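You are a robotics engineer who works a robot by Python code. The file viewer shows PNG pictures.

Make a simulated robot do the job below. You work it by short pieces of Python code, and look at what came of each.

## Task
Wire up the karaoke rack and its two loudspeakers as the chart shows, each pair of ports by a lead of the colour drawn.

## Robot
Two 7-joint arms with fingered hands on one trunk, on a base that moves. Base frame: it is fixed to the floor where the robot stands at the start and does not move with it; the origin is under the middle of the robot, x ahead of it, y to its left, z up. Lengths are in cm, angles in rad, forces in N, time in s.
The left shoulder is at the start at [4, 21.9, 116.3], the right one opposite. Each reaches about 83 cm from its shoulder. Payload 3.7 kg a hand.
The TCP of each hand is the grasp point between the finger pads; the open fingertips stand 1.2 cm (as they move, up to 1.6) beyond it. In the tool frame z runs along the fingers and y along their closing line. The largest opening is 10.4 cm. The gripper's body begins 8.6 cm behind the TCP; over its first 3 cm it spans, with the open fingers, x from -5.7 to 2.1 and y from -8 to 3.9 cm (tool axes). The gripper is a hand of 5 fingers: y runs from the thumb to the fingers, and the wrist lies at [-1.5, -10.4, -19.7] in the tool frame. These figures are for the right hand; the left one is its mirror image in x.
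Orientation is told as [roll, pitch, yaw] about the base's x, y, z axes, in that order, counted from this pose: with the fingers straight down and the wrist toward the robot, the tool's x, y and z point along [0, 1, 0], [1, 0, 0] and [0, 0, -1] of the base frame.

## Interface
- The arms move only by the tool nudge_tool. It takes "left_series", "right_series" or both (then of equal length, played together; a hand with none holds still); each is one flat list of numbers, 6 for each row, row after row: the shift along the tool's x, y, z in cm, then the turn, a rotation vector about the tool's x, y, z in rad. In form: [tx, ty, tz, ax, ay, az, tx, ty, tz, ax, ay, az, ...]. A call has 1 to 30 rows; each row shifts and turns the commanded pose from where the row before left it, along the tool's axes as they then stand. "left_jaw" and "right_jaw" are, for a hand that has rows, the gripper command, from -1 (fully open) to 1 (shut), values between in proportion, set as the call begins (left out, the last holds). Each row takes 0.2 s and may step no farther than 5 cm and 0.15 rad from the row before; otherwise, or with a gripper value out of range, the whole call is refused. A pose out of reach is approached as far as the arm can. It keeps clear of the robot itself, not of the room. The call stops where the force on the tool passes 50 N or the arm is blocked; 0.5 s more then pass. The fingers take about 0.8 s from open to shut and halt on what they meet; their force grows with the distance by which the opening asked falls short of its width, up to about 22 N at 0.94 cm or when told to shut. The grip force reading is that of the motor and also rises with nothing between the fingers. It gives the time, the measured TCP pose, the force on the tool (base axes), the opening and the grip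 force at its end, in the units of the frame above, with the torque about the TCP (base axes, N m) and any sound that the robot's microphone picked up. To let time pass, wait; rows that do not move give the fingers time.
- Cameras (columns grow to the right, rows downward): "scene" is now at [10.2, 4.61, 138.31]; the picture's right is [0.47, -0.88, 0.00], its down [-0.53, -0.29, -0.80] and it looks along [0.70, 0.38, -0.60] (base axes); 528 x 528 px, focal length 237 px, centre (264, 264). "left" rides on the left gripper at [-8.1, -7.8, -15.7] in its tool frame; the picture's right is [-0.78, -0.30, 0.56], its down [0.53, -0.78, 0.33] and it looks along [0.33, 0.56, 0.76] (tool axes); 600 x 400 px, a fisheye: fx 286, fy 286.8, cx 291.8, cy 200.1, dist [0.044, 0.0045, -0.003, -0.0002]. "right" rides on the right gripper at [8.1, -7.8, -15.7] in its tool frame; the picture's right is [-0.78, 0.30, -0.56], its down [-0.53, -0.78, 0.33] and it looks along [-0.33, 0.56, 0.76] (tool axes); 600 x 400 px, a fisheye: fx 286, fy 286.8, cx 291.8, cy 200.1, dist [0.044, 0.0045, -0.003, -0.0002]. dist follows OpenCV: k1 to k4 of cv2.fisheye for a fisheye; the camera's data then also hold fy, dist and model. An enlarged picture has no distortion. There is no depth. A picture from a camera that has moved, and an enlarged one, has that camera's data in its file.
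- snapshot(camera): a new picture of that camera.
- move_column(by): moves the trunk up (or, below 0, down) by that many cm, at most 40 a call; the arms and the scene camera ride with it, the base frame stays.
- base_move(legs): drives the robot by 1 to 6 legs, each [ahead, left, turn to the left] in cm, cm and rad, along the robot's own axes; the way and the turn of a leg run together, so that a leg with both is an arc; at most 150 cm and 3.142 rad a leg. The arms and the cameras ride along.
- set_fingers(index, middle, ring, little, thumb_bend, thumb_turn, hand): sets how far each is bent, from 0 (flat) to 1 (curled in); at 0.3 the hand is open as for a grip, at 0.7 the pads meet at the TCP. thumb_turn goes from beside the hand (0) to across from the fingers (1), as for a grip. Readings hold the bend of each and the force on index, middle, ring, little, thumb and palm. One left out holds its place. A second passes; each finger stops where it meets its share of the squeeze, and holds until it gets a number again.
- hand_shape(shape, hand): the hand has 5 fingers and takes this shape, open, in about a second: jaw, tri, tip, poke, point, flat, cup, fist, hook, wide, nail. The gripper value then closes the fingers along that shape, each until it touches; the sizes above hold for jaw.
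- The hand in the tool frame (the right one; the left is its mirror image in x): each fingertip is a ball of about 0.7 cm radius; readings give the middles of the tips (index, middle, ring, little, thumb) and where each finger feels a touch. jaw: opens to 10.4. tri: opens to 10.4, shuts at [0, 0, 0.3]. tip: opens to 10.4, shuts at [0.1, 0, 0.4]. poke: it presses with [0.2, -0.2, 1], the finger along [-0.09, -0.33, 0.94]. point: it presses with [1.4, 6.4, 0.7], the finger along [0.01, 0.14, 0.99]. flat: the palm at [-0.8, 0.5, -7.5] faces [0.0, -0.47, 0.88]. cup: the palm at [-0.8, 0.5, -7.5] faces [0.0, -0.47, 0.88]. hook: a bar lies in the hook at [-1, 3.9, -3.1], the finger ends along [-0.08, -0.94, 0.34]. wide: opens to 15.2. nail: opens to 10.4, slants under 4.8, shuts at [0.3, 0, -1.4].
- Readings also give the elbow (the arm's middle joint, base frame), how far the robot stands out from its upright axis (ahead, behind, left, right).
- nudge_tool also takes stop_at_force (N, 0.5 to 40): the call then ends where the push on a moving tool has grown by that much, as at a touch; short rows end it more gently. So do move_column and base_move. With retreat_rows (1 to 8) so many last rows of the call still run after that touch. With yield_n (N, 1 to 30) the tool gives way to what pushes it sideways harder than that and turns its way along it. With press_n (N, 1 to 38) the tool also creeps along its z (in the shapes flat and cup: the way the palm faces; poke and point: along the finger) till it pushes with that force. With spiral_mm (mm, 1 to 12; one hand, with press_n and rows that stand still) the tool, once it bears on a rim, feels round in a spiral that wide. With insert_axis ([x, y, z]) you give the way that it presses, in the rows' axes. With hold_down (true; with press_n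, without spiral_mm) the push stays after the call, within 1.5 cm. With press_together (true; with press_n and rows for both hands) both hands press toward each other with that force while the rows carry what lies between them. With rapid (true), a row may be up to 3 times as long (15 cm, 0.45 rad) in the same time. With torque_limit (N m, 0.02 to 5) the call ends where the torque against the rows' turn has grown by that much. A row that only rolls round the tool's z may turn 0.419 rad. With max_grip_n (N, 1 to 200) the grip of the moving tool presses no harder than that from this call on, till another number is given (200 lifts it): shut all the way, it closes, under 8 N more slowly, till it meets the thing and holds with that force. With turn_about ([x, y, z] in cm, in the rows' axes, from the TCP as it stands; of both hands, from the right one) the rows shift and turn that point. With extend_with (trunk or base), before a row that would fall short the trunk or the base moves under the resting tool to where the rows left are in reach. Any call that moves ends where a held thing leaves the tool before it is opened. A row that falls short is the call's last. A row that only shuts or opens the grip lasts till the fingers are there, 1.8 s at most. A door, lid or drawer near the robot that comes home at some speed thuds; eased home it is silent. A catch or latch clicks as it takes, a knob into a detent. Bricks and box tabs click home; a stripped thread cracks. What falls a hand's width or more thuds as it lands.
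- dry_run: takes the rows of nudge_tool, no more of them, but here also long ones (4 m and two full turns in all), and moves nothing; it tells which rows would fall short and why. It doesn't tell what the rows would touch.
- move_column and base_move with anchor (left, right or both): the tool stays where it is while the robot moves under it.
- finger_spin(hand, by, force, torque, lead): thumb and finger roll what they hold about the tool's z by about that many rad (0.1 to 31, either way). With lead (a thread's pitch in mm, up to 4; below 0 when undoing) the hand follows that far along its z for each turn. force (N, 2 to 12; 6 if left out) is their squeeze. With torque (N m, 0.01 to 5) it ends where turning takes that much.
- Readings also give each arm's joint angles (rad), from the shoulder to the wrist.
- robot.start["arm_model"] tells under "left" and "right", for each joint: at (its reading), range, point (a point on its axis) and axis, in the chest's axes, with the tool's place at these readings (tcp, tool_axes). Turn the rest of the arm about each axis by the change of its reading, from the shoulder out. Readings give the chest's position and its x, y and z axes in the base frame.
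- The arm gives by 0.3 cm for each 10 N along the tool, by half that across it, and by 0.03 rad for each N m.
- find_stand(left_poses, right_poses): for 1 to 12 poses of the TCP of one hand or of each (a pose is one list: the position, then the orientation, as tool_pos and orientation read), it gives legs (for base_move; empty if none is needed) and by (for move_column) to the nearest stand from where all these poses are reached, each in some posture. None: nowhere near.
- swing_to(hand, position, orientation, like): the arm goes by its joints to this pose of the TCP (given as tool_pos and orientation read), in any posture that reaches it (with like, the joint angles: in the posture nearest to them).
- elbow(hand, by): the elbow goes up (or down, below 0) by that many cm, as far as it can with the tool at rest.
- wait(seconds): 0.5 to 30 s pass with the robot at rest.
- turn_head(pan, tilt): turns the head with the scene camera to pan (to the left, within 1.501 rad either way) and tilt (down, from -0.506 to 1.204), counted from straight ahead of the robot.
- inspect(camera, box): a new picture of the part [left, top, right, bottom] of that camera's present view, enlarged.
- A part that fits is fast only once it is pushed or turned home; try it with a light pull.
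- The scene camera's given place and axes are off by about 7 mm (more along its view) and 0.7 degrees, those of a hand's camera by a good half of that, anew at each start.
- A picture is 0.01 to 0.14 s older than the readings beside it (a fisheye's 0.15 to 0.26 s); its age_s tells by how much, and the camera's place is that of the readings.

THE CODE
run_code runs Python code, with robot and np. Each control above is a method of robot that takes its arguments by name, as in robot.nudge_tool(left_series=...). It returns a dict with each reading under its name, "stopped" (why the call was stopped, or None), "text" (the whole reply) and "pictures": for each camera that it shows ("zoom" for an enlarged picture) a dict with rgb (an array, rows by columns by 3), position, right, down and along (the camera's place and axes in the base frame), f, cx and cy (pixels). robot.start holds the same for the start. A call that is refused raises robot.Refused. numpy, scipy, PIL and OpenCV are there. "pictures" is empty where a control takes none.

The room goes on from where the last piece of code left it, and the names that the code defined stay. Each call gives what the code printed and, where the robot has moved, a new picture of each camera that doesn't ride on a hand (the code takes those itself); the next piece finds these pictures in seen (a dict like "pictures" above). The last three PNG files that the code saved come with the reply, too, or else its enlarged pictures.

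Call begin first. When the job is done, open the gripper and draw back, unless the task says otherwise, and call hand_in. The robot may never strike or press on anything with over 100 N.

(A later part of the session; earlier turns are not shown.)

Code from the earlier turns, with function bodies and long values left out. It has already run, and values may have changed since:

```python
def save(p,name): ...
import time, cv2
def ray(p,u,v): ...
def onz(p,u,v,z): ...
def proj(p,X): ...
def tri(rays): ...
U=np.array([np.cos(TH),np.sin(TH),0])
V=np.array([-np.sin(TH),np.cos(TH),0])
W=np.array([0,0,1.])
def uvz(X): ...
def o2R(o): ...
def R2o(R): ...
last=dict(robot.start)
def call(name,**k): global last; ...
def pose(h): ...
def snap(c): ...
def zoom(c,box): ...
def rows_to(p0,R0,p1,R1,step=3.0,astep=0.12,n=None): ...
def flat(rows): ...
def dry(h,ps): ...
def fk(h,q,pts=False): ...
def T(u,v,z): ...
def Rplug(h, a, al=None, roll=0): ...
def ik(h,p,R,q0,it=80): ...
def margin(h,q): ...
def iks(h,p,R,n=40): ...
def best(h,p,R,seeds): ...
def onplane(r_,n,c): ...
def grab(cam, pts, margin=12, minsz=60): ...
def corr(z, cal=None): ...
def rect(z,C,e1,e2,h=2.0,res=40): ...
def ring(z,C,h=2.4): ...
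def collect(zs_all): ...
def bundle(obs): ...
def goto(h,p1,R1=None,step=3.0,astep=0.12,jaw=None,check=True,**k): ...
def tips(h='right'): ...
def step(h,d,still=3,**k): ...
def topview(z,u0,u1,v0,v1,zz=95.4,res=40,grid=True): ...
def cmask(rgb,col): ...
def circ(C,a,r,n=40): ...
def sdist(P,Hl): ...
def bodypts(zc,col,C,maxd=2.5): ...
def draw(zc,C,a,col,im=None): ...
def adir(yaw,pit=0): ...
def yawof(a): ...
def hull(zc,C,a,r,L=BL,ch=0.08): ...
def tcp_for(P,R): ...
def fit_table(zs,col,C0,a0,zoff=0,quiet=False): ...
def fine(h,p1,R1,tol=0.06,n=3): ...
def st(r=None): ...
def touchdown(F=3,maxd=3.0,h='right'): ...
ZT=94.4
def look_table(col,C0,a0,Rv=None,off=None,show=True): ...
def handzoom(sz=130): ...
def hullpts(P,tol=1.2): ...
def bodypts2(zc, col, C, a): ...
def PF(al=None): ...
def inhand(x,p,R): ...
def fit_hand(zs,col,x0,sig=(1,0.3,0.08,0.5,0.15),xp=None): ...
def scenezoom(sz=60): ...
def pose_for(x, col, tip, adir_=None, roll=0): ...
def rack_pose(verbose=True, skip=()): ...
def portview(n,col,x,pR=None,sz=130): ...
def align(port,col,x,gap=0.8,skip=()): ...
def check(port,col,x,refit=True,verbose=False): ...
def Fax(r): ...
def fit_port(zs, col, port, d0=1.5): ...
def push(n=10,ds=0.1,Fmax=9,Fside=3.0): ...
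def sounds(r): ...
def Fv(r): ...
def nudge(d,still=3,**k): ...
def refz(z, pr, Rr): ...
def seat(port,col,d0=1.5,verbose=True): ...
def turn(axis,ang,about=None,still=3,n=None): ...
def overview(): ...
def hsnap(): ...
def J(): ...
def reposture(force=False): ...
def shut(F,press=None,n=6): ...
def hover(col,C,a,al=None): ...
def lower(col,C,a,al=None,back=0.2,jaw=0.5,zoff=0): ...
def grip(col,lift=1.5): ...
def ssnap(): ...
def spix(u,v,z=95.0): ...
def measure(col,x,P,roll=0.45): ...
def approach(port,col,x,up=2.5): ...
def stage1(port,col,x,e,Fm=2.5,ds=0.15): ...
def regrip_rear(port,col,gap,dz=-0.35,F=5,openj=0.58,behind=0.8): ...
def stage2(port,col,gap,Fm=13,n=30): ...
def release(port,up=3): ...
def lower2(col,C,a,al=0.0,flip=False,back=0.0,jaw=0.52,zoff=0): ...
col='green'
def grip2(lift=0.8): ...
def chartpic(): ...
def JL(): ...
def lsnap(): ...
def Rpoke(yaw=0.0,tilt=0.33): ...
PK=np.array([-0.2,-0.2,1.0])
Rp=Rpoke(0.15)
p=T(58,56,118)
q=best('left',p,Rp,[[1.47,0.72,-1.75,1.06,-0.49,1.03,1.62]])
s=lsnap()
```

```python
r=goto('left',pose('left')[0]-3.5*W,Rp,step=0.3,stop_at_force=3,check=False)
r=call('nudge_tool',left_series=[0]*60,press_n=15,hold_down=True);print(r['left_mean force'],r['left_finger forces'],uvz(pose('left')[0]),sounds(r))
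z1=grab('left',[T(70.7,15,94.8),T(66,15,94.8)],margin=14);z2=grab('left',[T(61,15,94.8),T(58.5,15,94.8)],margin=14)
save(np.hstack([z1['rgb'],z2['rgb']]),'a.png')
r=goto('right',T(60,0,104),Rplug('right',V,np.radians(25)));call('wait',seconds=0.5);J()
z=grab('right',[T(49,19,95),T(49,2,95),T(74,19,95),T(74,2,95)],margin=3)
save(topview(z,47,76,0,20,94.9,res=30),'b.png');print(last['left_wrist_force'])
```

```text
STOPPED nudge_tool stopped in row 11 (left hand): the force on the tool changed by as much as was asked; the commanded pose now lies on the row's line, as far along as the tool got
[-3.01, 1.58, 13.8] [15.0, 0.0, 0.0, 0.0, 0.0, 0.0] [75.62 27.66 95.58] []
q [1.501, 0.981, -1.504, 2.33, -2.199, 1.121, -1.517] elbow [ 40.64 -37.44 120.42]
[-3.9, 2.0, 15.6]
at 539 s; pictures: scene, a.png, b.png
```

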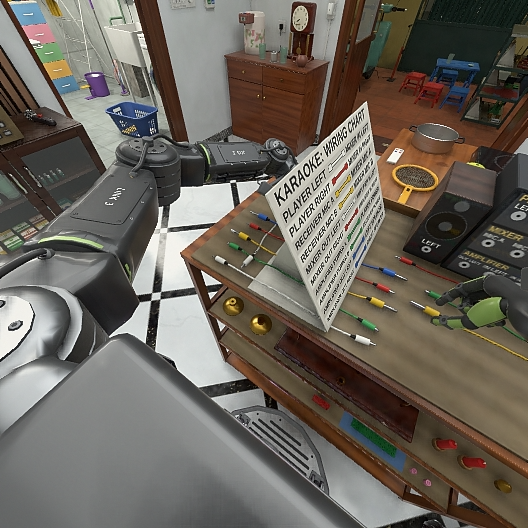

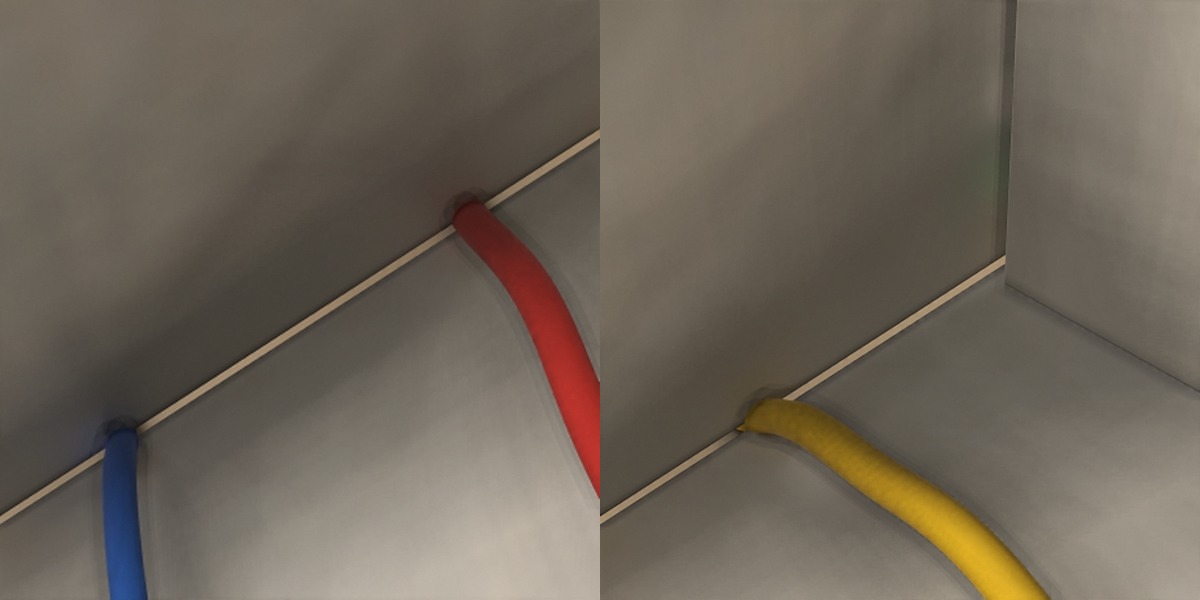

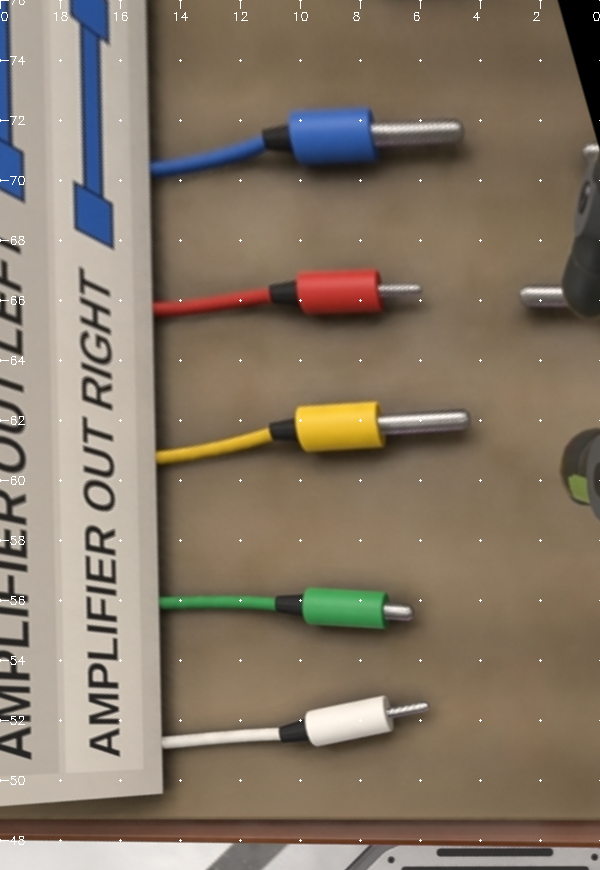

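```python
GN=np.array([0.3,0,-1.45])
call('hand_shape',shape='nail',hand='right');call('nudge_tool',right_series=[0]*18,right_jaw=0.6)
def nail_down(P,fwd,al=np.radians(10),jaw=0.6):
    R=Rplug('right',fwd,al,roll=0.0);P=np.array(P,float);P[2]=ZT+0.9
    r=goto('right',P-R@GN+5*W,R,jaw=jaw);fine('right',P-R@GN+2.5*W,R,tol=0.12,n=2)
    r=goto('right',P-R@GN+0.5*W,R,step=0.5,stop_at_force=4);call('wait',seconds=0.5)
    return grab('right',[P],minsz=150)
def nail_shut(F=5):
    r=call('nudge_tool',right_series=[0]*30,press_n=3,insert_axis=list(pose('right')[1].T@(-W)));print('down',tips()[[0,4]],r['right_finger forces'])
    r=shut(F,3);st(r);print(r.get('right_touch'))
C,a,im=fit_table([z],'white',T(52,8.4,95),-V)
S=C-a*2.05
z0=nail_down(S,-a);J();save(draw(corr(z0),C,a,'white'),'a.png');print(last['left_wrist_force'])
```

```text
white C [51.99  8.37 95.  ] yaw -1.371 medres 0.016
q [1.436, 0.461, -1.749, 2.36, -2.491, 1.459, -1.299] elbow [ 50.64 -24.39 116.5 ]
[-1.4, -3.9, 14.9]
at 553 s; pictures: scene, a.png
```

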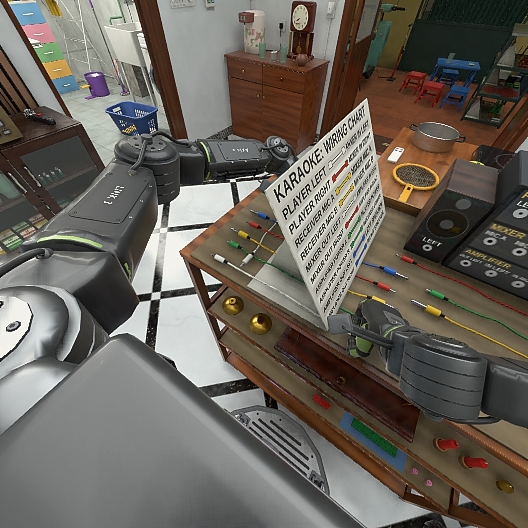

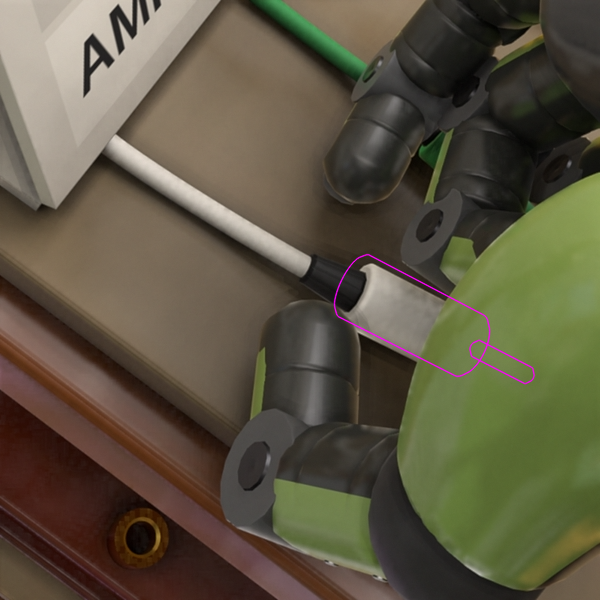

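```python
nail_shut(6);z0=handzoom(170)
r=nudge([0,0,0.6]);r=shut(12,n=2)
ims=[z0['rgb']]
def piercepic(): return grab('scene',[T(47,20,95),T(47,8,95),T(58,20,95),T(58,8,95)],margin=3)
for i in range(5):
    r=nudge([-0.6,0.08*i,0])
    if np.linalg.norm(Fv(r))>7 or r['stopped']: break
ims.append(handzoom(170)['rgb']);ims.append(cv2.resize(piercepic()['rgb'],(600,600)))
save(np.hstack(ims),'a.png');print(last['left_wrist_force']);J()
```

```text
down [[53.53 10.7  95.34]
 [49.99  9.89 95.42]] [0.0, 0.0, 0.1, 0.0, 0.0, 0.0]
tcp [51.82 10.4  93.74] F [-0.32  0.08  2.79] w 0.02 ff 5.6 7.1 tips [0.35, 0.38, -1.43] [0.27, -1.14, -1.61] []
[[0.28, -0.13, -0.89], None, None, None, [0.1, -0.63, -1.09]]
tcp [51.6  10.39 94.16] F [ 0.17 -0.29 -0.11] w 0.02 ff 5.5 6.0 [0.4, 0.42, -1.26] [0.34, -1.11, -1.52] []
tcp [51.1  10.47 94.22] F [ 0.03 -1.25 -0.04] w 0.02 ff 10.5 10.9 [0.53, 0.33, -1.33] [0.34, -1.11, -1.52] []
tcp [50.56 10.56 94.04] F [ 0.92  2.77 -0.27] w 0.02 ff 9.3 9.9 [0.53, 0.33, -1.33] [0.34, -1.11, -1.52] []
tcp [49.98 10.72 93.98] F [ 2.23  3.26 -0.12] w 0.02 ff 8.1 9.4 [0.53, 0.33, -1.33] [0.37, -1.0, -1.57] []
tcp [49.28 10.77 94.19] F [ 3.25  3.9  -0.55] w 0.02 ff 6.7 8.6 [0.53, 0.33, -1.33] [0.37, -1.0, -1.57] []
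tcp [48.82 11.05 94.3 ] F [ 4.11  2.96 -0.17] w 0.02 ff 6.5 8.4 [0.53, 0.33, -1.33] [0.37, -1.0, -1.57] []
[-0.9, -1.9, 14.4]
q [1.408, 0.394, -1.761, 2.421, -2.525, 1.564, -1.211] elbow [ 51.38 -22.58 115.31]
at 569 s; pictures: scene, a.png
```

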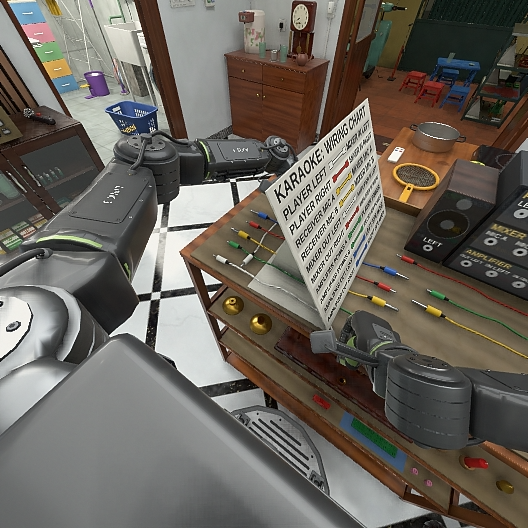

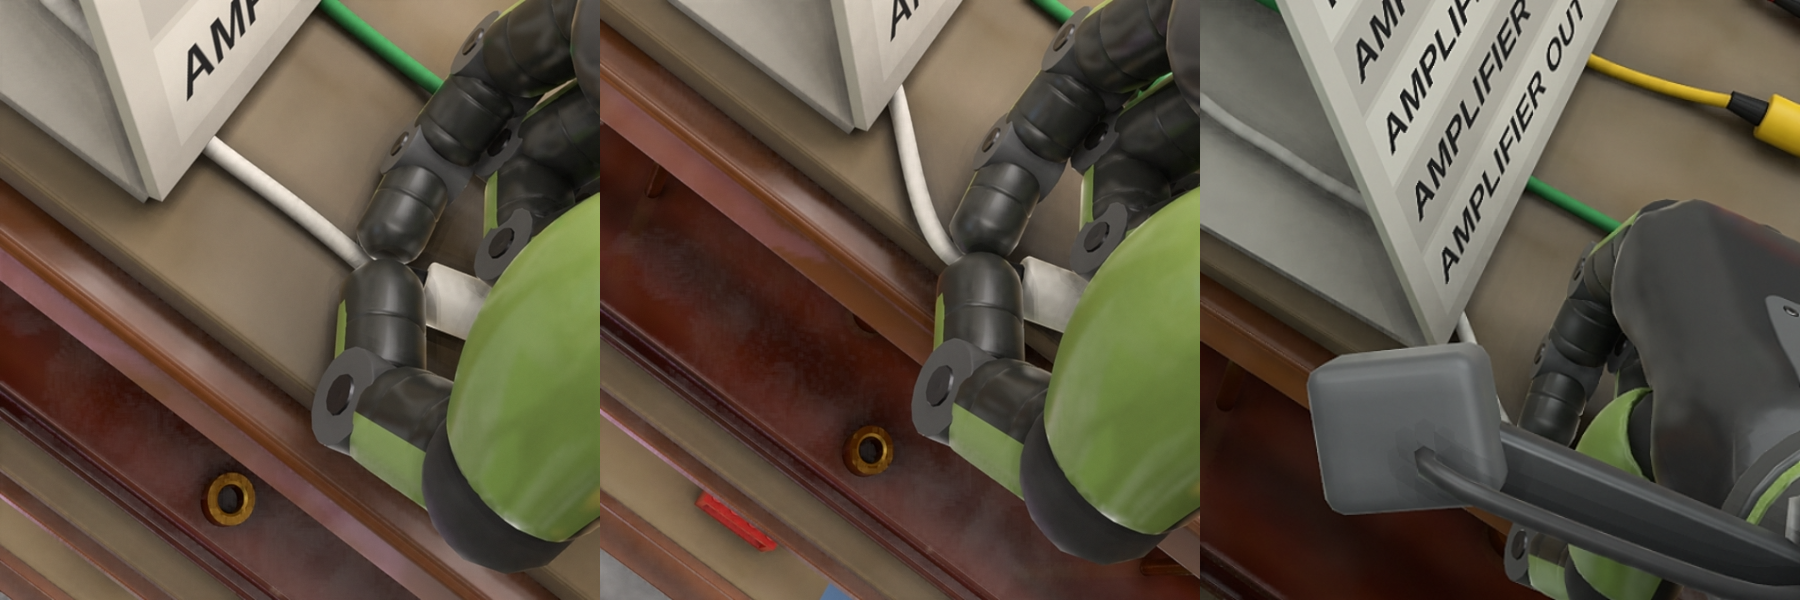

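```python
r=nudge([0,0.2,0.4])
p,R=pose('right');r=turn(V,0.2,about=p+R@GN);J()
ims=[]
for i in range(8):
    r=nudge([-0.4,0.12,0])
    if i%3==0: ims.append(handzoom(190)['rgb'])
    if np.linalg.norm(Fv(r))>7.5 or r['stopped'] or (i>2 and np.linalg.norm(Fv(r))<1): break
ims=ims[-2:]+[handzoom(190)['rgb']]
save(np.hstack(ims),'a.png');print(last['left_wrist_force']);J()
```

```text
tcp [49.01 11.19 94.57] F [ 0.32 -0.29 -0.35] w 0.02 ff 8.9 10.5 [0.53, 0.33, -1.33] [0.37, -1.0, -1.57] []
turn 0.2 F [ 1.4   0.99 -0.51] tq [-0.03, -0.01, -0.02] ff 8.4 9.7 []
q [1.422, 0.442, -1.667, 2.337, -2.257, 1.442, -1.309] elbow [ 50.8  -24.   116.19]
tcp [48.15 11.44 94.51] F [ 3.77  2.36 -1.12] w 0.02 ff 7.0 8.7 [0.53, 0.33, -1.33] [0.37, -1.0, -1.57] []
tcp [47.98 11.49 94.51] F [ 4.69  3.17 -0.97] w 0.02 ff 6.0 7.9 [0.53, 0.33, -1.33] [0.37, -1.0, -1.57] []
tcp [47.5  11.69 94.62] F [ 6.55  3.55 -1.58] w 0.02 ff 6.4 7.9 [0.42, 0.51, -1.21] [0.13, -0.87, -1.48] []
[2.0, -4.0, 15.3]
q [1.419, 0.412, -1.669, 2.358, -2.267, 1.475, -1.267] elbow [ 51.35 -23.33 116.34]
at 580 s; pictures: scene, a.png
```

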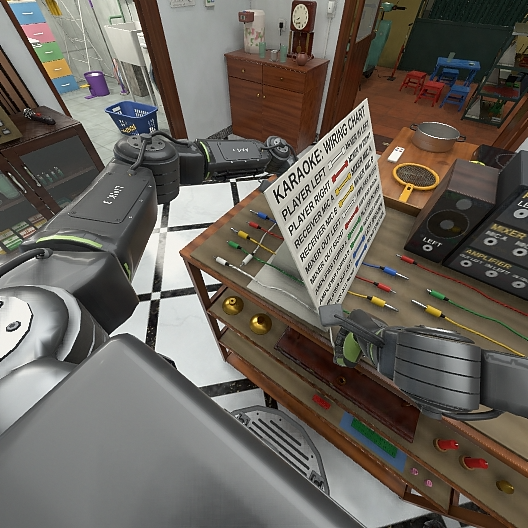

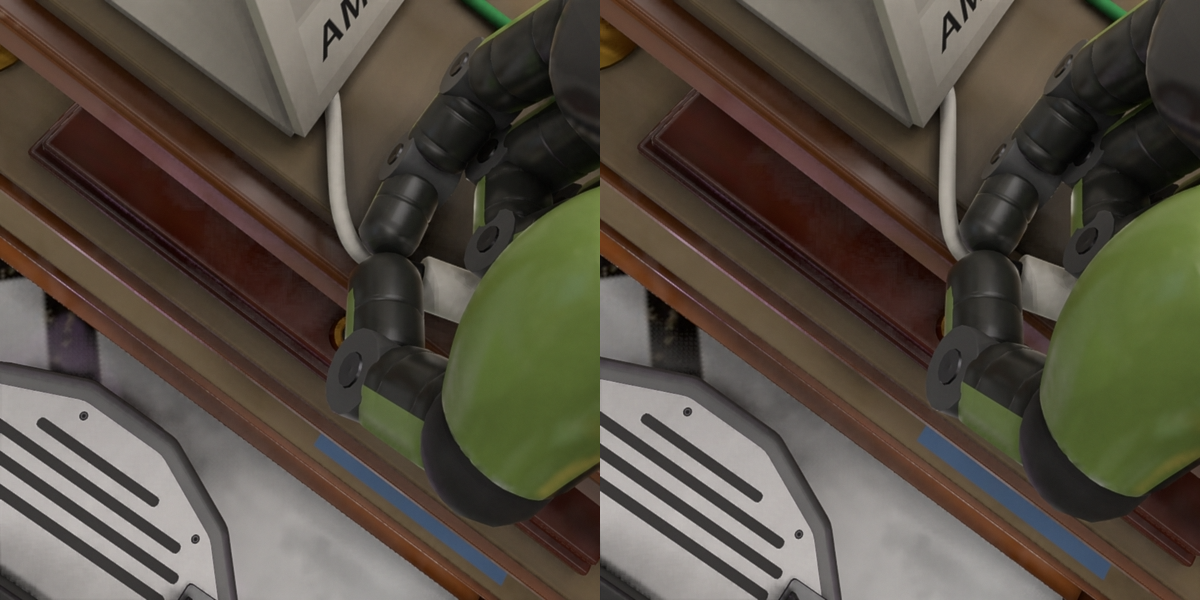

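```python
r=nudge([1.0,0,0.1]);call('wait',seconds=0.5)
K=T(49.5,14.8,94.6)
zK1=grab('right',[K],minsz=44);print(uvz(zK1['position']),zK1['f'])
zK2=grab('scene',[K],minsz=24);print(uvz(zK2['position']))
save(np.hstack([cv2.resize(zK1['rgb'],(900,900),interpolation=cv2.INTER_CUBIC),cv2.resize(zK2['rgb'],(900,900))]),'a.png')
s=lsnap();save(topview(s,46,96,10,56,94.8,res=18),'b.png')
```

```text
tcp [48.24 11.56 94.77] F [-1.06 -1.01  0.44] w 0.02 ff 12.0 13.0 [0.42, 0.51, -1.21] [0.16, -1.0, -1.44] []
[ 43.05  15.19 113.13] 2238.2
[ 26.43  14.15 140.65]
at 585 s; pictures: scene, a.png, b.png
```

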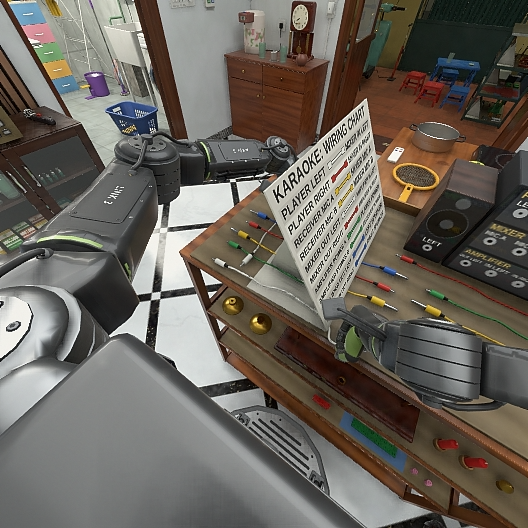

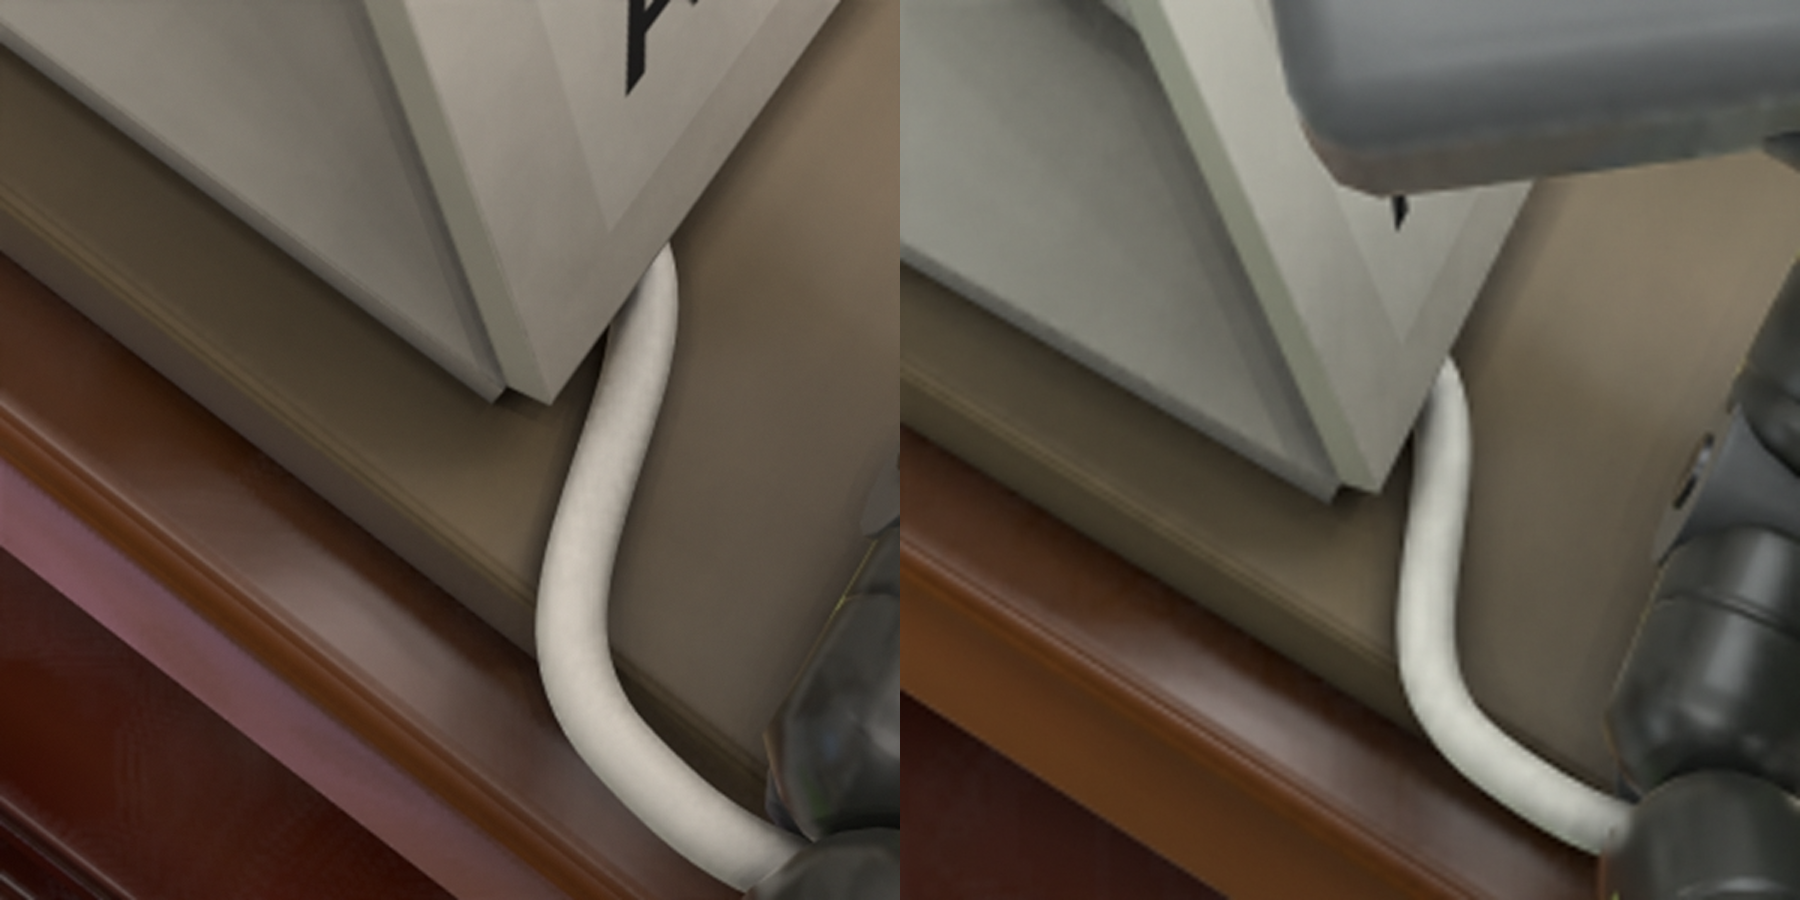

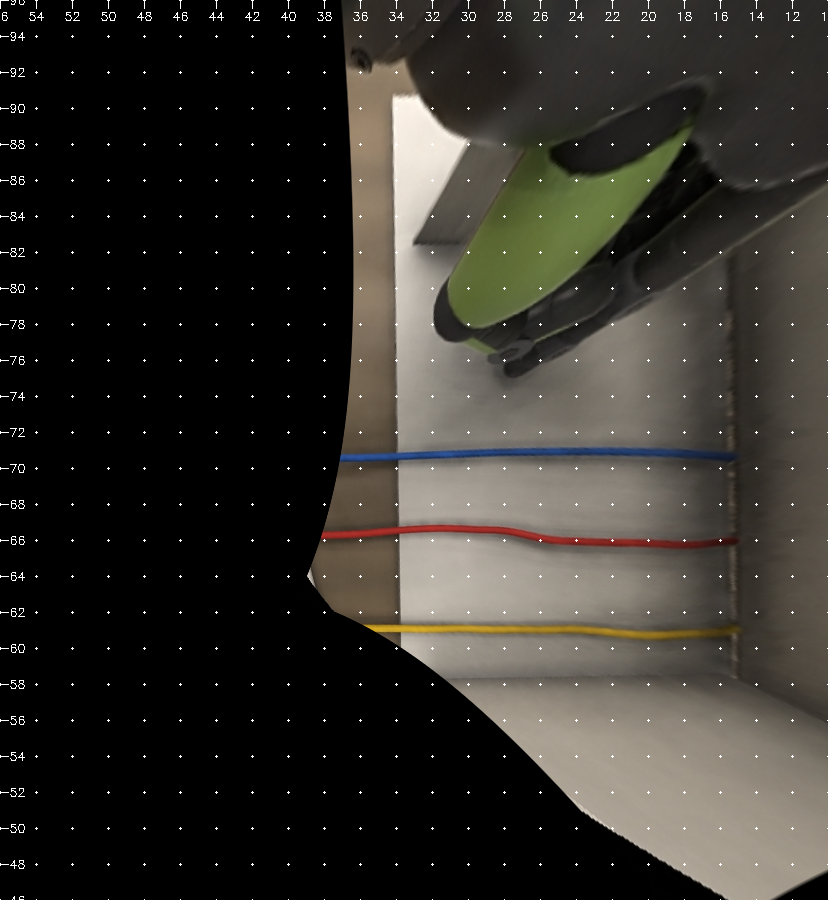

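```python
r=call('nudge_tool',left_series=[0]*60,press_n=26,hold_down=True);print(r['left_mean force'],r['left_finger forces'],uvz(pose('left')[0]))
r=shut(20,n=2)
ims=[]
for i in range(12):
    r=nudge([-0.35,0.05,0],still=4);print('    L',r['left_wrist_force'])
    Fm=np.linalg.norm(Fv(r))
    if Fm>6: ims.append(grab('right',[K],minsz=90)['rgb'])
    if Fm>14 or r['stopped'] or (i>5 and Fm<1.5): break
ims=ims[-2:]+[handzoom(190)['rgb']]
save(np.hstack(ims),'a.png');J()
```

```text
[0.97, -3.34, 24.51] [27.3, 0.1, 0.0, 0.1, 0.1, 0.1] [75.88 27.45 95.75]
tcp [48.02 11.66 94.85] F [-0.   -0.32 -0.1 ] w 0.02 ff 16.7 17.5 [0.46, 0.42, -1.14] [0.16, -0.87, -1.46] []
    L [-1.9, -2.4, 27.1]
tcp [47.56 11.88 94.65] F [ 2.2   0.91 -0.38] w 0.02 ff 15.6 15.7 [0.46, 0.42, -1.14] [0.16, -0.87, -1.46] []
    L [-2.9, -2.4, 26.2]
tcp [47.36 11.82 94.66] F [ 4.12  1.84 -0.99] w 0.02 ff 13.0 14.9 [0.43, 0.54, -1.17] [0.16, -0.87, -1.46] []
    L [-1.1, -2.9, 25.3]
tcp [47.07 11.98 94.68] F [ 5.28  2.41 -0.94] w 0.02 ff 12.9 15.0 [0.43, 0.54, -1.17] [0.16, -0.87, -1.46] []
    L [-3.7, -3.4, 27.6]
tcp [46.81 12.02 94.78] F [ 6.98  3.26 -1.56] w 0.02 ff 12.0 14.5 [0.43, 0.54, -1.17] [0.16, -0.87, -1.46] []
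    L [-7.5, 3.8, 25.5]
tcp [46.41 12.11 94.84] F [ 8.09  3.19 -1.89] w 0.02 ff 11.5 14.2 [0.43, 0.54, -1.17] [0.2, -0.73, -1.51] []
    L [-5.0, 4.4, 24.5]
tcp [46.2  12.19 94.64] F [ 9.3   3.56 -1.88] w 0.02 ff 11.5 13.5 [0.42, 0.59, -1.22] [0.2, -0.73, -1.51] []
    L [-7.4, 6.1, 26.0]
tcp [45.83 12.25 94.7 ] F [ 9.94  3.65 -1.89] w 0.02 ff 12.1 12.9 [0.42, 0.59, -1.22] [0.2, -0.73, -1.51] []
    L [-1.8, 0.3, 24.0]
tcp [45.38 12.05 94.62] F [10.56  4.1  -1.72] w 0.02 ff 11.4 12.5 [0.42, 0.59, -1.22] [0.2, -0.73, -1.51] []
    L [1.2, -3.1, 23.7]
tcp [44.56 11.95 94.76] F [ 3.46  1.16 -0.91] w 0.02 ff 17.2 17.5 [0.4, 0.49, -1.13] [0.24, -0.91, -1.44] []
    L [-4.5, -2.9, 24.8]
tcp [44.39 12.18 94.71] F [-0.26  0.02 -0.05] w 0.02 ff 17.8 17.7 [0.4, 0.49, -1.13] [0.24, -0.91, -1.44] []
    L [-1.8, -4.5, 26.7]
q [1.403, 0.349, -1.679, 2.416, -2.286, 1.548, -1.175] elbow [ 51.55 -21.34 115.53]
at 605 s; pictures: scene, a.png
```

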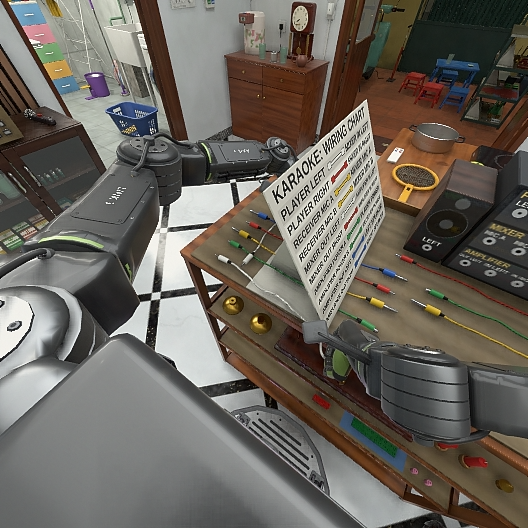

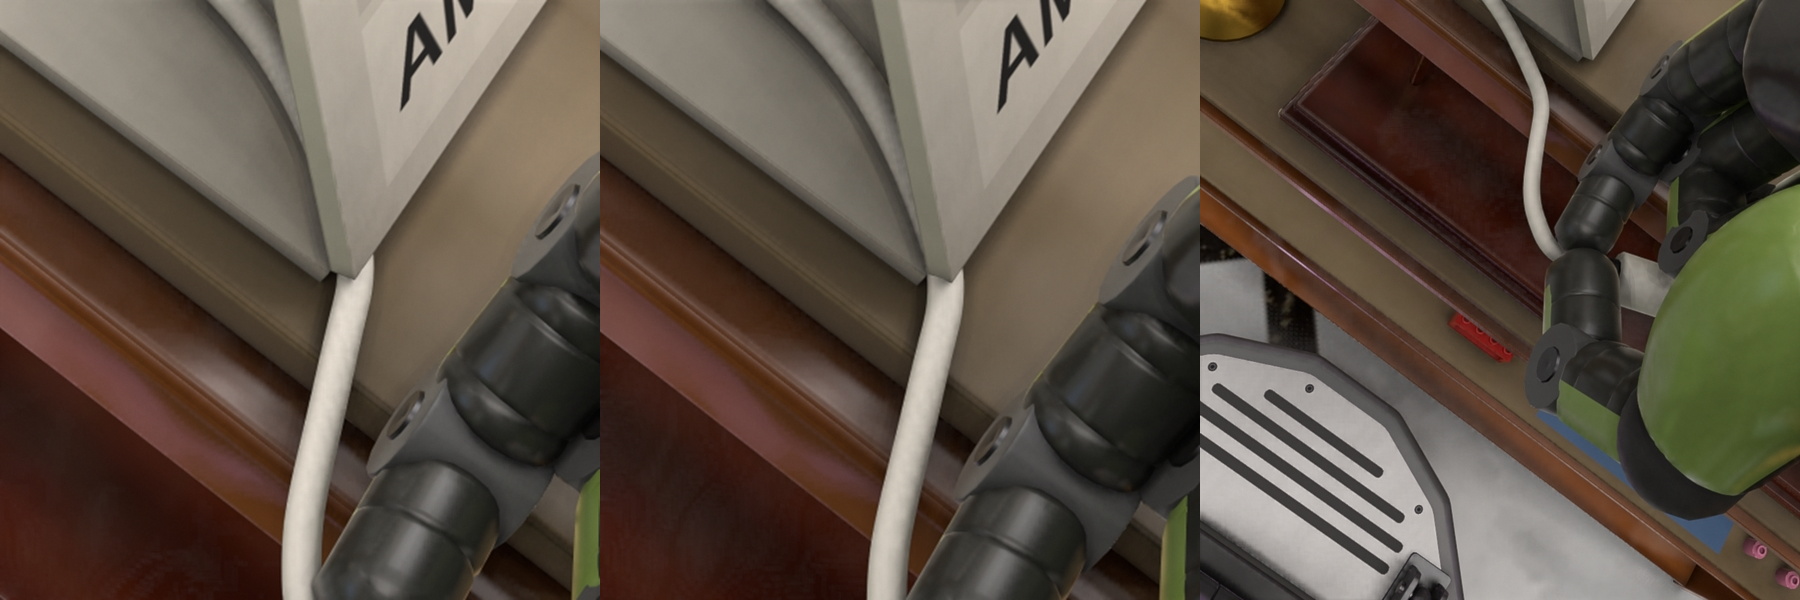

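```python
r=shut(8,n=2)
r=goto('left',pose('left')[0]+3*W,step=0.4,check=False);JL()
s=lsnap();save(topview(s,46,96,10,56,94.8,res=18),'b.png')
p,R=pose('left')
r=goto('left',T(79,27.5,98.6),R,step=0.3,stop_at_force=2,check=False);r=call('wait',seconds=0.5);JL();print(r['left_mean force'],r['left_finger forces'],r.get('left_touch'))
save(lsnap(),'a.png')
```

```text
qL [1.491, 0.719, -1.731, 1.042, -0.51, 1.054, 1.653] elbow [ 46.95  50.83 118.69] tcp [75.86 27.64 96.76]
qL [1.508, 0.595, -1.71, 0.808, -0.496, 1.175, 1.634] elbow [ 48.81  47.61 118.76] tcp [79.1  27.4  98.77]
[-1.27, -0.24, -0.35] [0.0, 0.0, 0.0, 1.1, 0.0, 0.1] [None, None, None, [5.56, 1.87, -5.47], None]
at 613 s; pictures: scene, b.png, a.png
```

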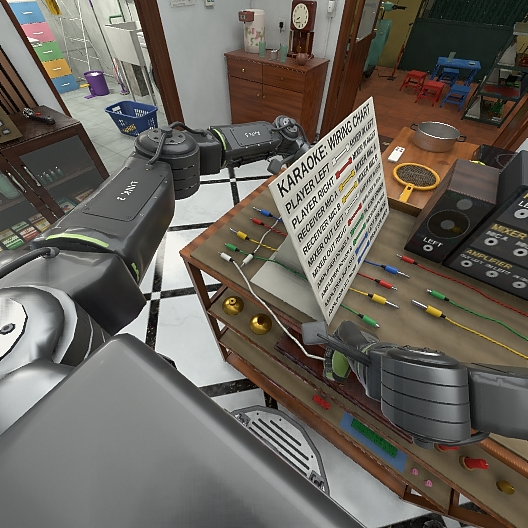

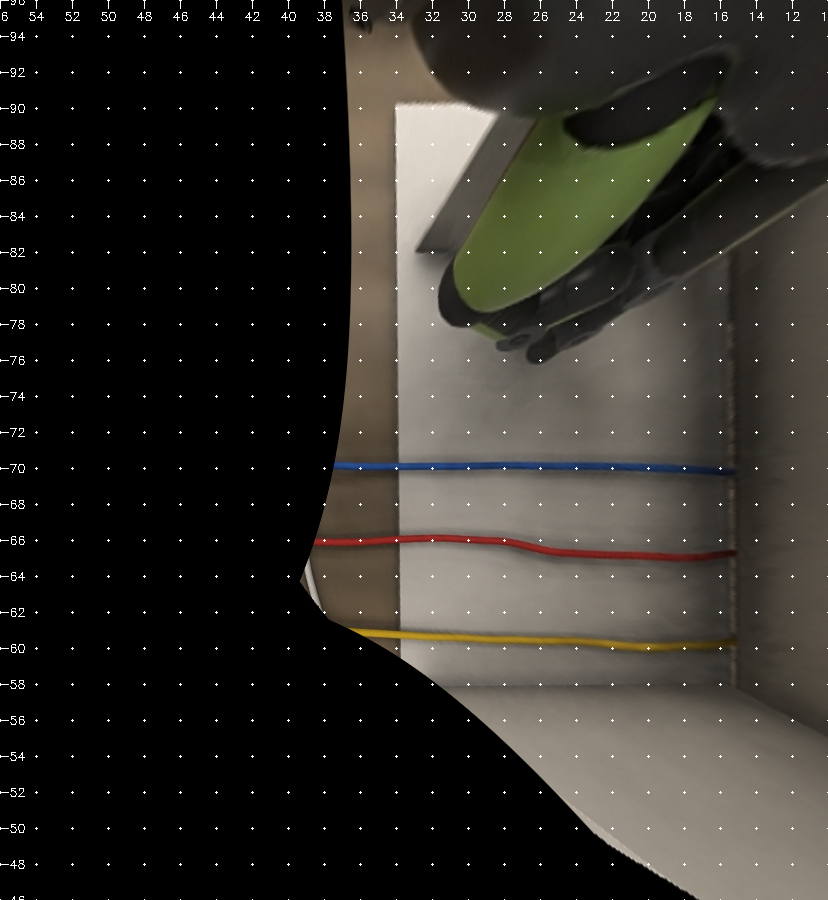

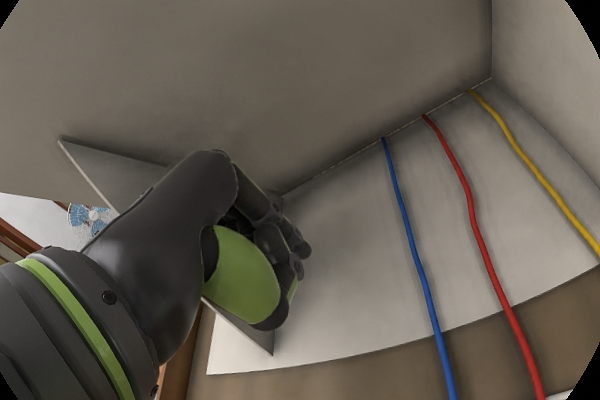

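```python
def left_press(P,F=26):
    r=goto('left',np.array([P[0],P[1],98.0])-(Rp@PK)*[1,1,0],Rp,step=0.6,check=False)
    r=goto('left',pose('left')[0]-3.5*W,Rp,step=0.3,stop_at_force=3,check=False)
    r=call('nudge_tool',left_series=[0]*60,press_n=F,hold_down=True);print('left press',r['left_mean force'],r['left_finger forces'],uvz(pose('left')[0]))
left_press(T(76,27,0),12)
def gotoN(P,R,**k): return goto('right',P-R@GN,R,**k)
R1=Rplug('right',V,np.radians(5),roll=0.45)
print(dry('right',[(T(45,9,101)-R1@GN,R1),(T(50,0,104)-R1@GN,R1),(T(54,-15,104)-R1@GN,R1),(T(56,-28,100)-R1@GN,R1)])['text'][:300])
r=gotoN(T(45,9,101),R1,step=0.8,stop_at_force=3);J();st()
r=gotoN(T(50,0,104),R1,step=0.8,stop_at_force=3);J();st()
r=gotoN(T(53,-10,104),R1,step=0.8,stop_at_force=3);J();st()
call('turn_head',pan=0.1,tilt=0.85)
```

```text
STOPPED nudge_tool stopped in row 10 (left hand): the force on the tool changed by as much as was asked; the commanded pose now lies on the row's line, as far along as the tool got
left press [-2.05, 0.21, 10.63] [12.3, 0.0, 0.0, 0.0, 0.0, 0.0] [76.21 27.04 95.64]
every row is in reach
right fingertips at the last pose, as now bent (base frame): [[61.5, -12.6, 99.7], [63.2, -13.7, 103.9], [63.8, -15.5, 104.4], [64.2, -16.6, 104.9], [60.4, -13.1, 100.3]]
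q [1.513, 0.387, -1.48, 2.321, -1.772, 1.66, -1.189] elbow [ 51.69 -22.38 119.2 ]
tcp [44.31  8.75 99.76] F [-0.15 -0.02 -0.06] w 0.02 ff 1.9 3.8 tips [0.43, 0.25, -1.33] [0.19, -1.12, -1.45] []
q [1.543, 0.749, -1.384, 2.313, -1.672, 1.634, -1.546] elbow [ 46.25 -32.16 120.64]
tcp [ 49.19  -0.16 102.63] F [-0.15 -0.02 -0.06] w 0.02 ff 2.2 4.1 tips [0.43, 0.25, -1.33] [0.19, -1.12, -1.45] []
q [1.503, 1.079, -1.333, 2.248, -1.641, 1.585, -1.937] elbow [ 38.26 -39.1  120.22]
tcp [ 52.58 -10.31 102.64] F [-0.15 -0.02 -0.06] w 0.02 ff 2.1 4.3 tips [0.43, 0.25, -1.33] [0.19, -1.12, -1.45] []
at 638 s; pictures: scene
```

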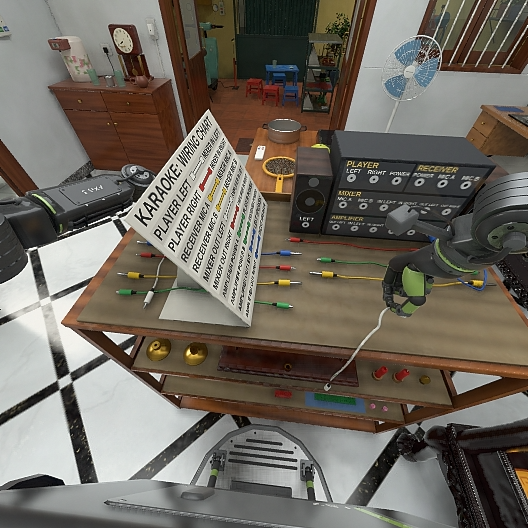

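```python
def call(name,**k):
    global last
    r=getattr(robot,name)(**k)
    if 'left_tool_pos' in r or 'right_tool_pos' in r:
        last={kk:v for kk,v in last.items() if not kk.endswith(('mean force','_touch'))};last.update(r)
    if r.get('stopped'): print('STOPPED',name,r['stopped'][:110])
    return r
r=shut(14,n=2)
R2=Rplug('right',V+0.3*U,np.radians(25),roll=0.2)
print(dry('right',[(T(50,-14,118),R2),(T(52,-12,133),R2)])['text'][:300])
r=gotoN(T(50,-14,118),R2,step=1.0,stop_at_force=3);J()
r=gotoN(T(53,-10,133),R2,step=1.0,stop_at_force=3);J();r=call('wait',seconds=2);st()
save(hsnap(),'a.png')
```

```text
every row is in reach
right fingertips at the last pose, as now bent (base frame): [[53.9, 1.8, 134.2], [53.9, -1.2, 137.8], [53.7, -3.2, 137.7], [53.6, -4.4, 137.8], [52.6, 1.5, 134.5]]
q [1.703, 1.435, -1.011, 2.416, -1.395, 1.545, -1.639] elbow [ 27.33 -43.22 122.43]
q [2.098, 0.997, -1.047, 1.972, -1.278, 1.857, -1.55] elbow [ 37.13 -37.92 131.01]
tcp [ 52.59  -9.45 131.6 ] F [-0.06 -0.17 -0.35] w 0.02 ff 0.9 3.9 tips [0.45, 0.31, -1.35] [0.18, -0.94, -1.42] []
at 658 s; pictures: scene, a.png
```

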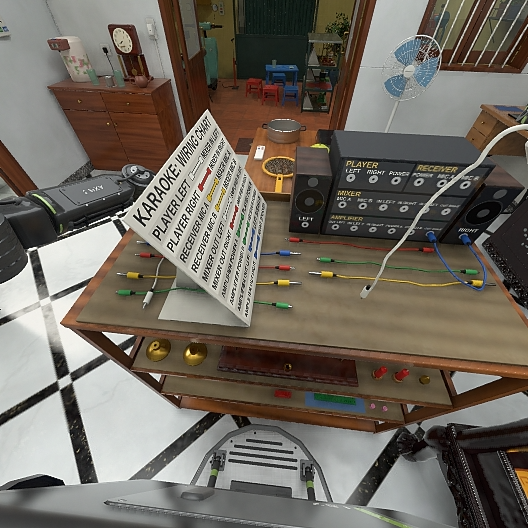

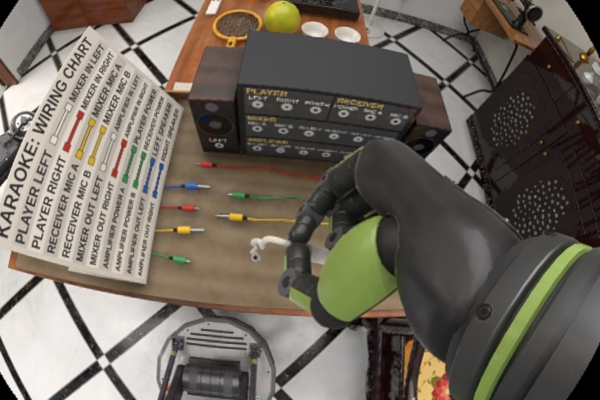

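```python
R3=Rplug('right',V+0.3*U,np.radians(10),roll=0.1)
for P,R in [(T(54,-7,128),R2),(T(54.5,-12,122),R2),(T(55,-20,114),R3),(T(55,-27,105),R3),(T(55,-32,97),R3)]:
    r=gotoN(P,R,step=1.0);J()
r=gotoN(T(55,-32.5,95.6),R3,step=0.3,stop_at_force=3,check=False);st()
call('nudge_tool',right_series=[0]*18,right_jaw=0.55)
r=nudge([0,0,4],still=0)
r=goto('right',T(60,-18,108),Rplug('right',V,np.radians(15)));J();call('wait',seconds=0.5)
s=hsnap();save(topview(s,46,84,-46,22,94.9,res=16),'a.png')
```

```text
q [2.014, 0.997, -1.112, 2.107, -1.36, 1.735, -1.47] elbow [ 38.46 -37.8  129.78]
q [1.855, 1.227, -1.119, 2.229, -1.426, 1.613, -1.609] elbow [ 33.25 -41.72 125.37]
q [1.693, 1.424, -1.208, 2.307, -1.676, 1.569, -1.927] elbow [ 27.8  -43.26 122.65]
q [1.47, 1.679, -1.349, 2.285, -1.838, 1.201, -2.121] elbow [ 20.31 -44.35 121.17]
q [1.312, 1.751, -1.511, 2.15, -1.943, 0.878, -2.244] elbow [ 18.06 -43.83 121.68]
tcp [ 54.85 -32.46  93.82] F [0.69 0.64 3.  ] w 0.02 ff 3.2 5.7 tips [0.36, 0.32, -1.29] [0.18, -0.94, -1.42] []
tcp [ 54.73 -32.49  97.8 ] F [ 0.09 -0.44 -0.7 ] w 2.43 ff 0.0 0.1 [0.17, 1.98, -1.35] [0.17, -1.93, -1.49] []
q [1.447, 1.419, -1.206, 2.211, -1.763, 1.168, -2.22] elbow [ 28.31 -43.17 120.58]
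at 682 s; pictures: scene, a.png
```

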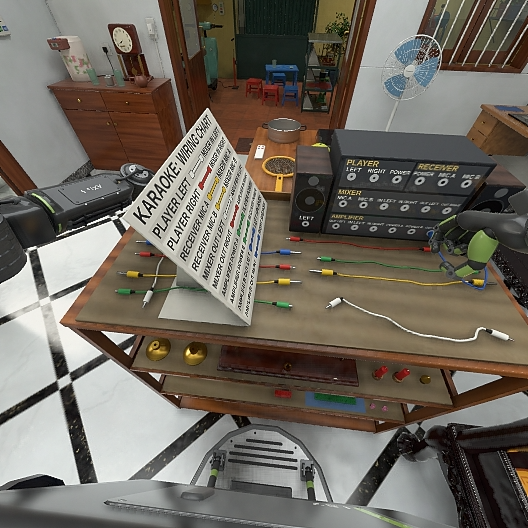

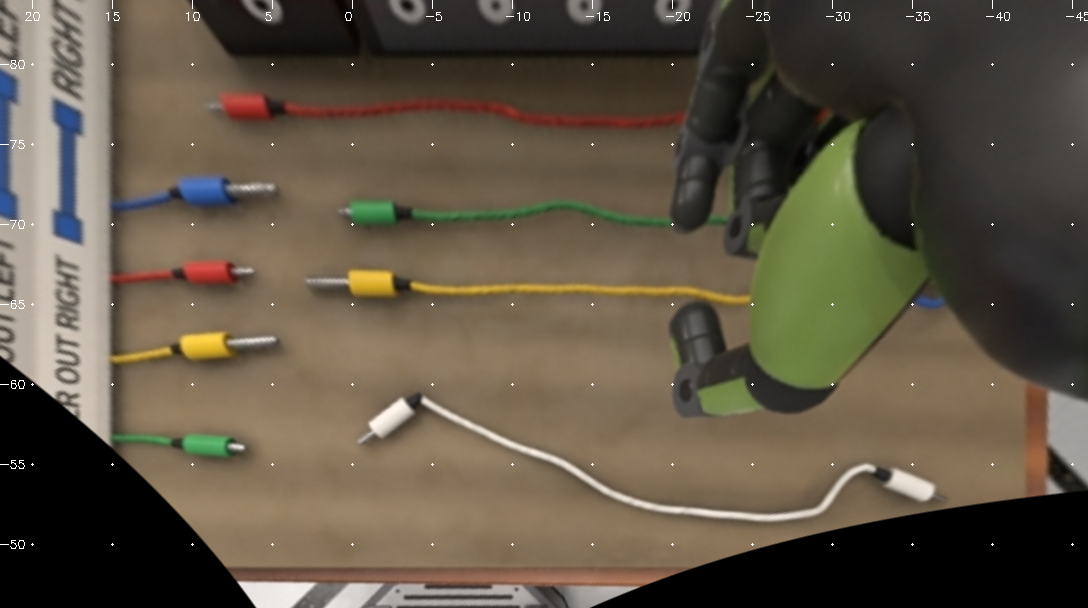

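```python
r=call('nudge_tool',left_series=[0]*60,press_n=30,hold_down=True);print(r['left_mean force'])
r=goto('right',T(60,2,103),Rplug('right',V,np.radians(15)));call('wait',seconds=0.5)
col='green';C,a,im=fit_table([grab('right',[T(56.2,9,95)],minsz=100)],col,T(56.2,9,95),-V)
S=C-a*2.05
z0=nail_down(S,-a);J();nail_shut(6);z1=handzoom(170)
r=nudge([0,0,0.6]);r=shut(20,n=2)
ims=[z1['rgb']]
p,R=pose('right');r=turn(V,0.15,about=p+R@GN)
for i in range(16):
    Fm=np.linalg.norm(Fv(r));dv=0.35 if (Fm>3 and uvz(pose('right')[0])[1]<12.4) else 0.1*(uvz(pose('right')[0])[1]<12.4)
    r=nudge([-0.45,dv,0],still=3)
    if np.linalg.norm(Fv(r))>15 or r['stopped']: break
    if i in (8,12): ims.append(handzoom(200)['rgb'])
ims=ims[-2:]+[handzoom(200)['rgb']]
save(np.hstack(ims),'a.png');J();print(last['left_wrist_force'])
```

```text
[-4.1, 3.87, 27.44]
SHORT by 0.64 0.003 [1.452, 0.794, -1.389, 2.265, -2.197, 1.398, -1.574]
Traceback (most recent call last):
  File "code81", line 3, in <module>
    r=goto('right',T(60,2,103),Rplug('right',V,np.radians(15)));call('wait',seconds=0.5)
  File "code17", line 14, in goto
    print('SHORT by',round(e,2),round(a,3),r[h+'_joint angles']);raise RuntimeError('short')
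                                                                 ^^^^^^^^^^^^^^^^^^^^^^^^^^^
RuntimeError: short
at 687 s; pictures: scene
```

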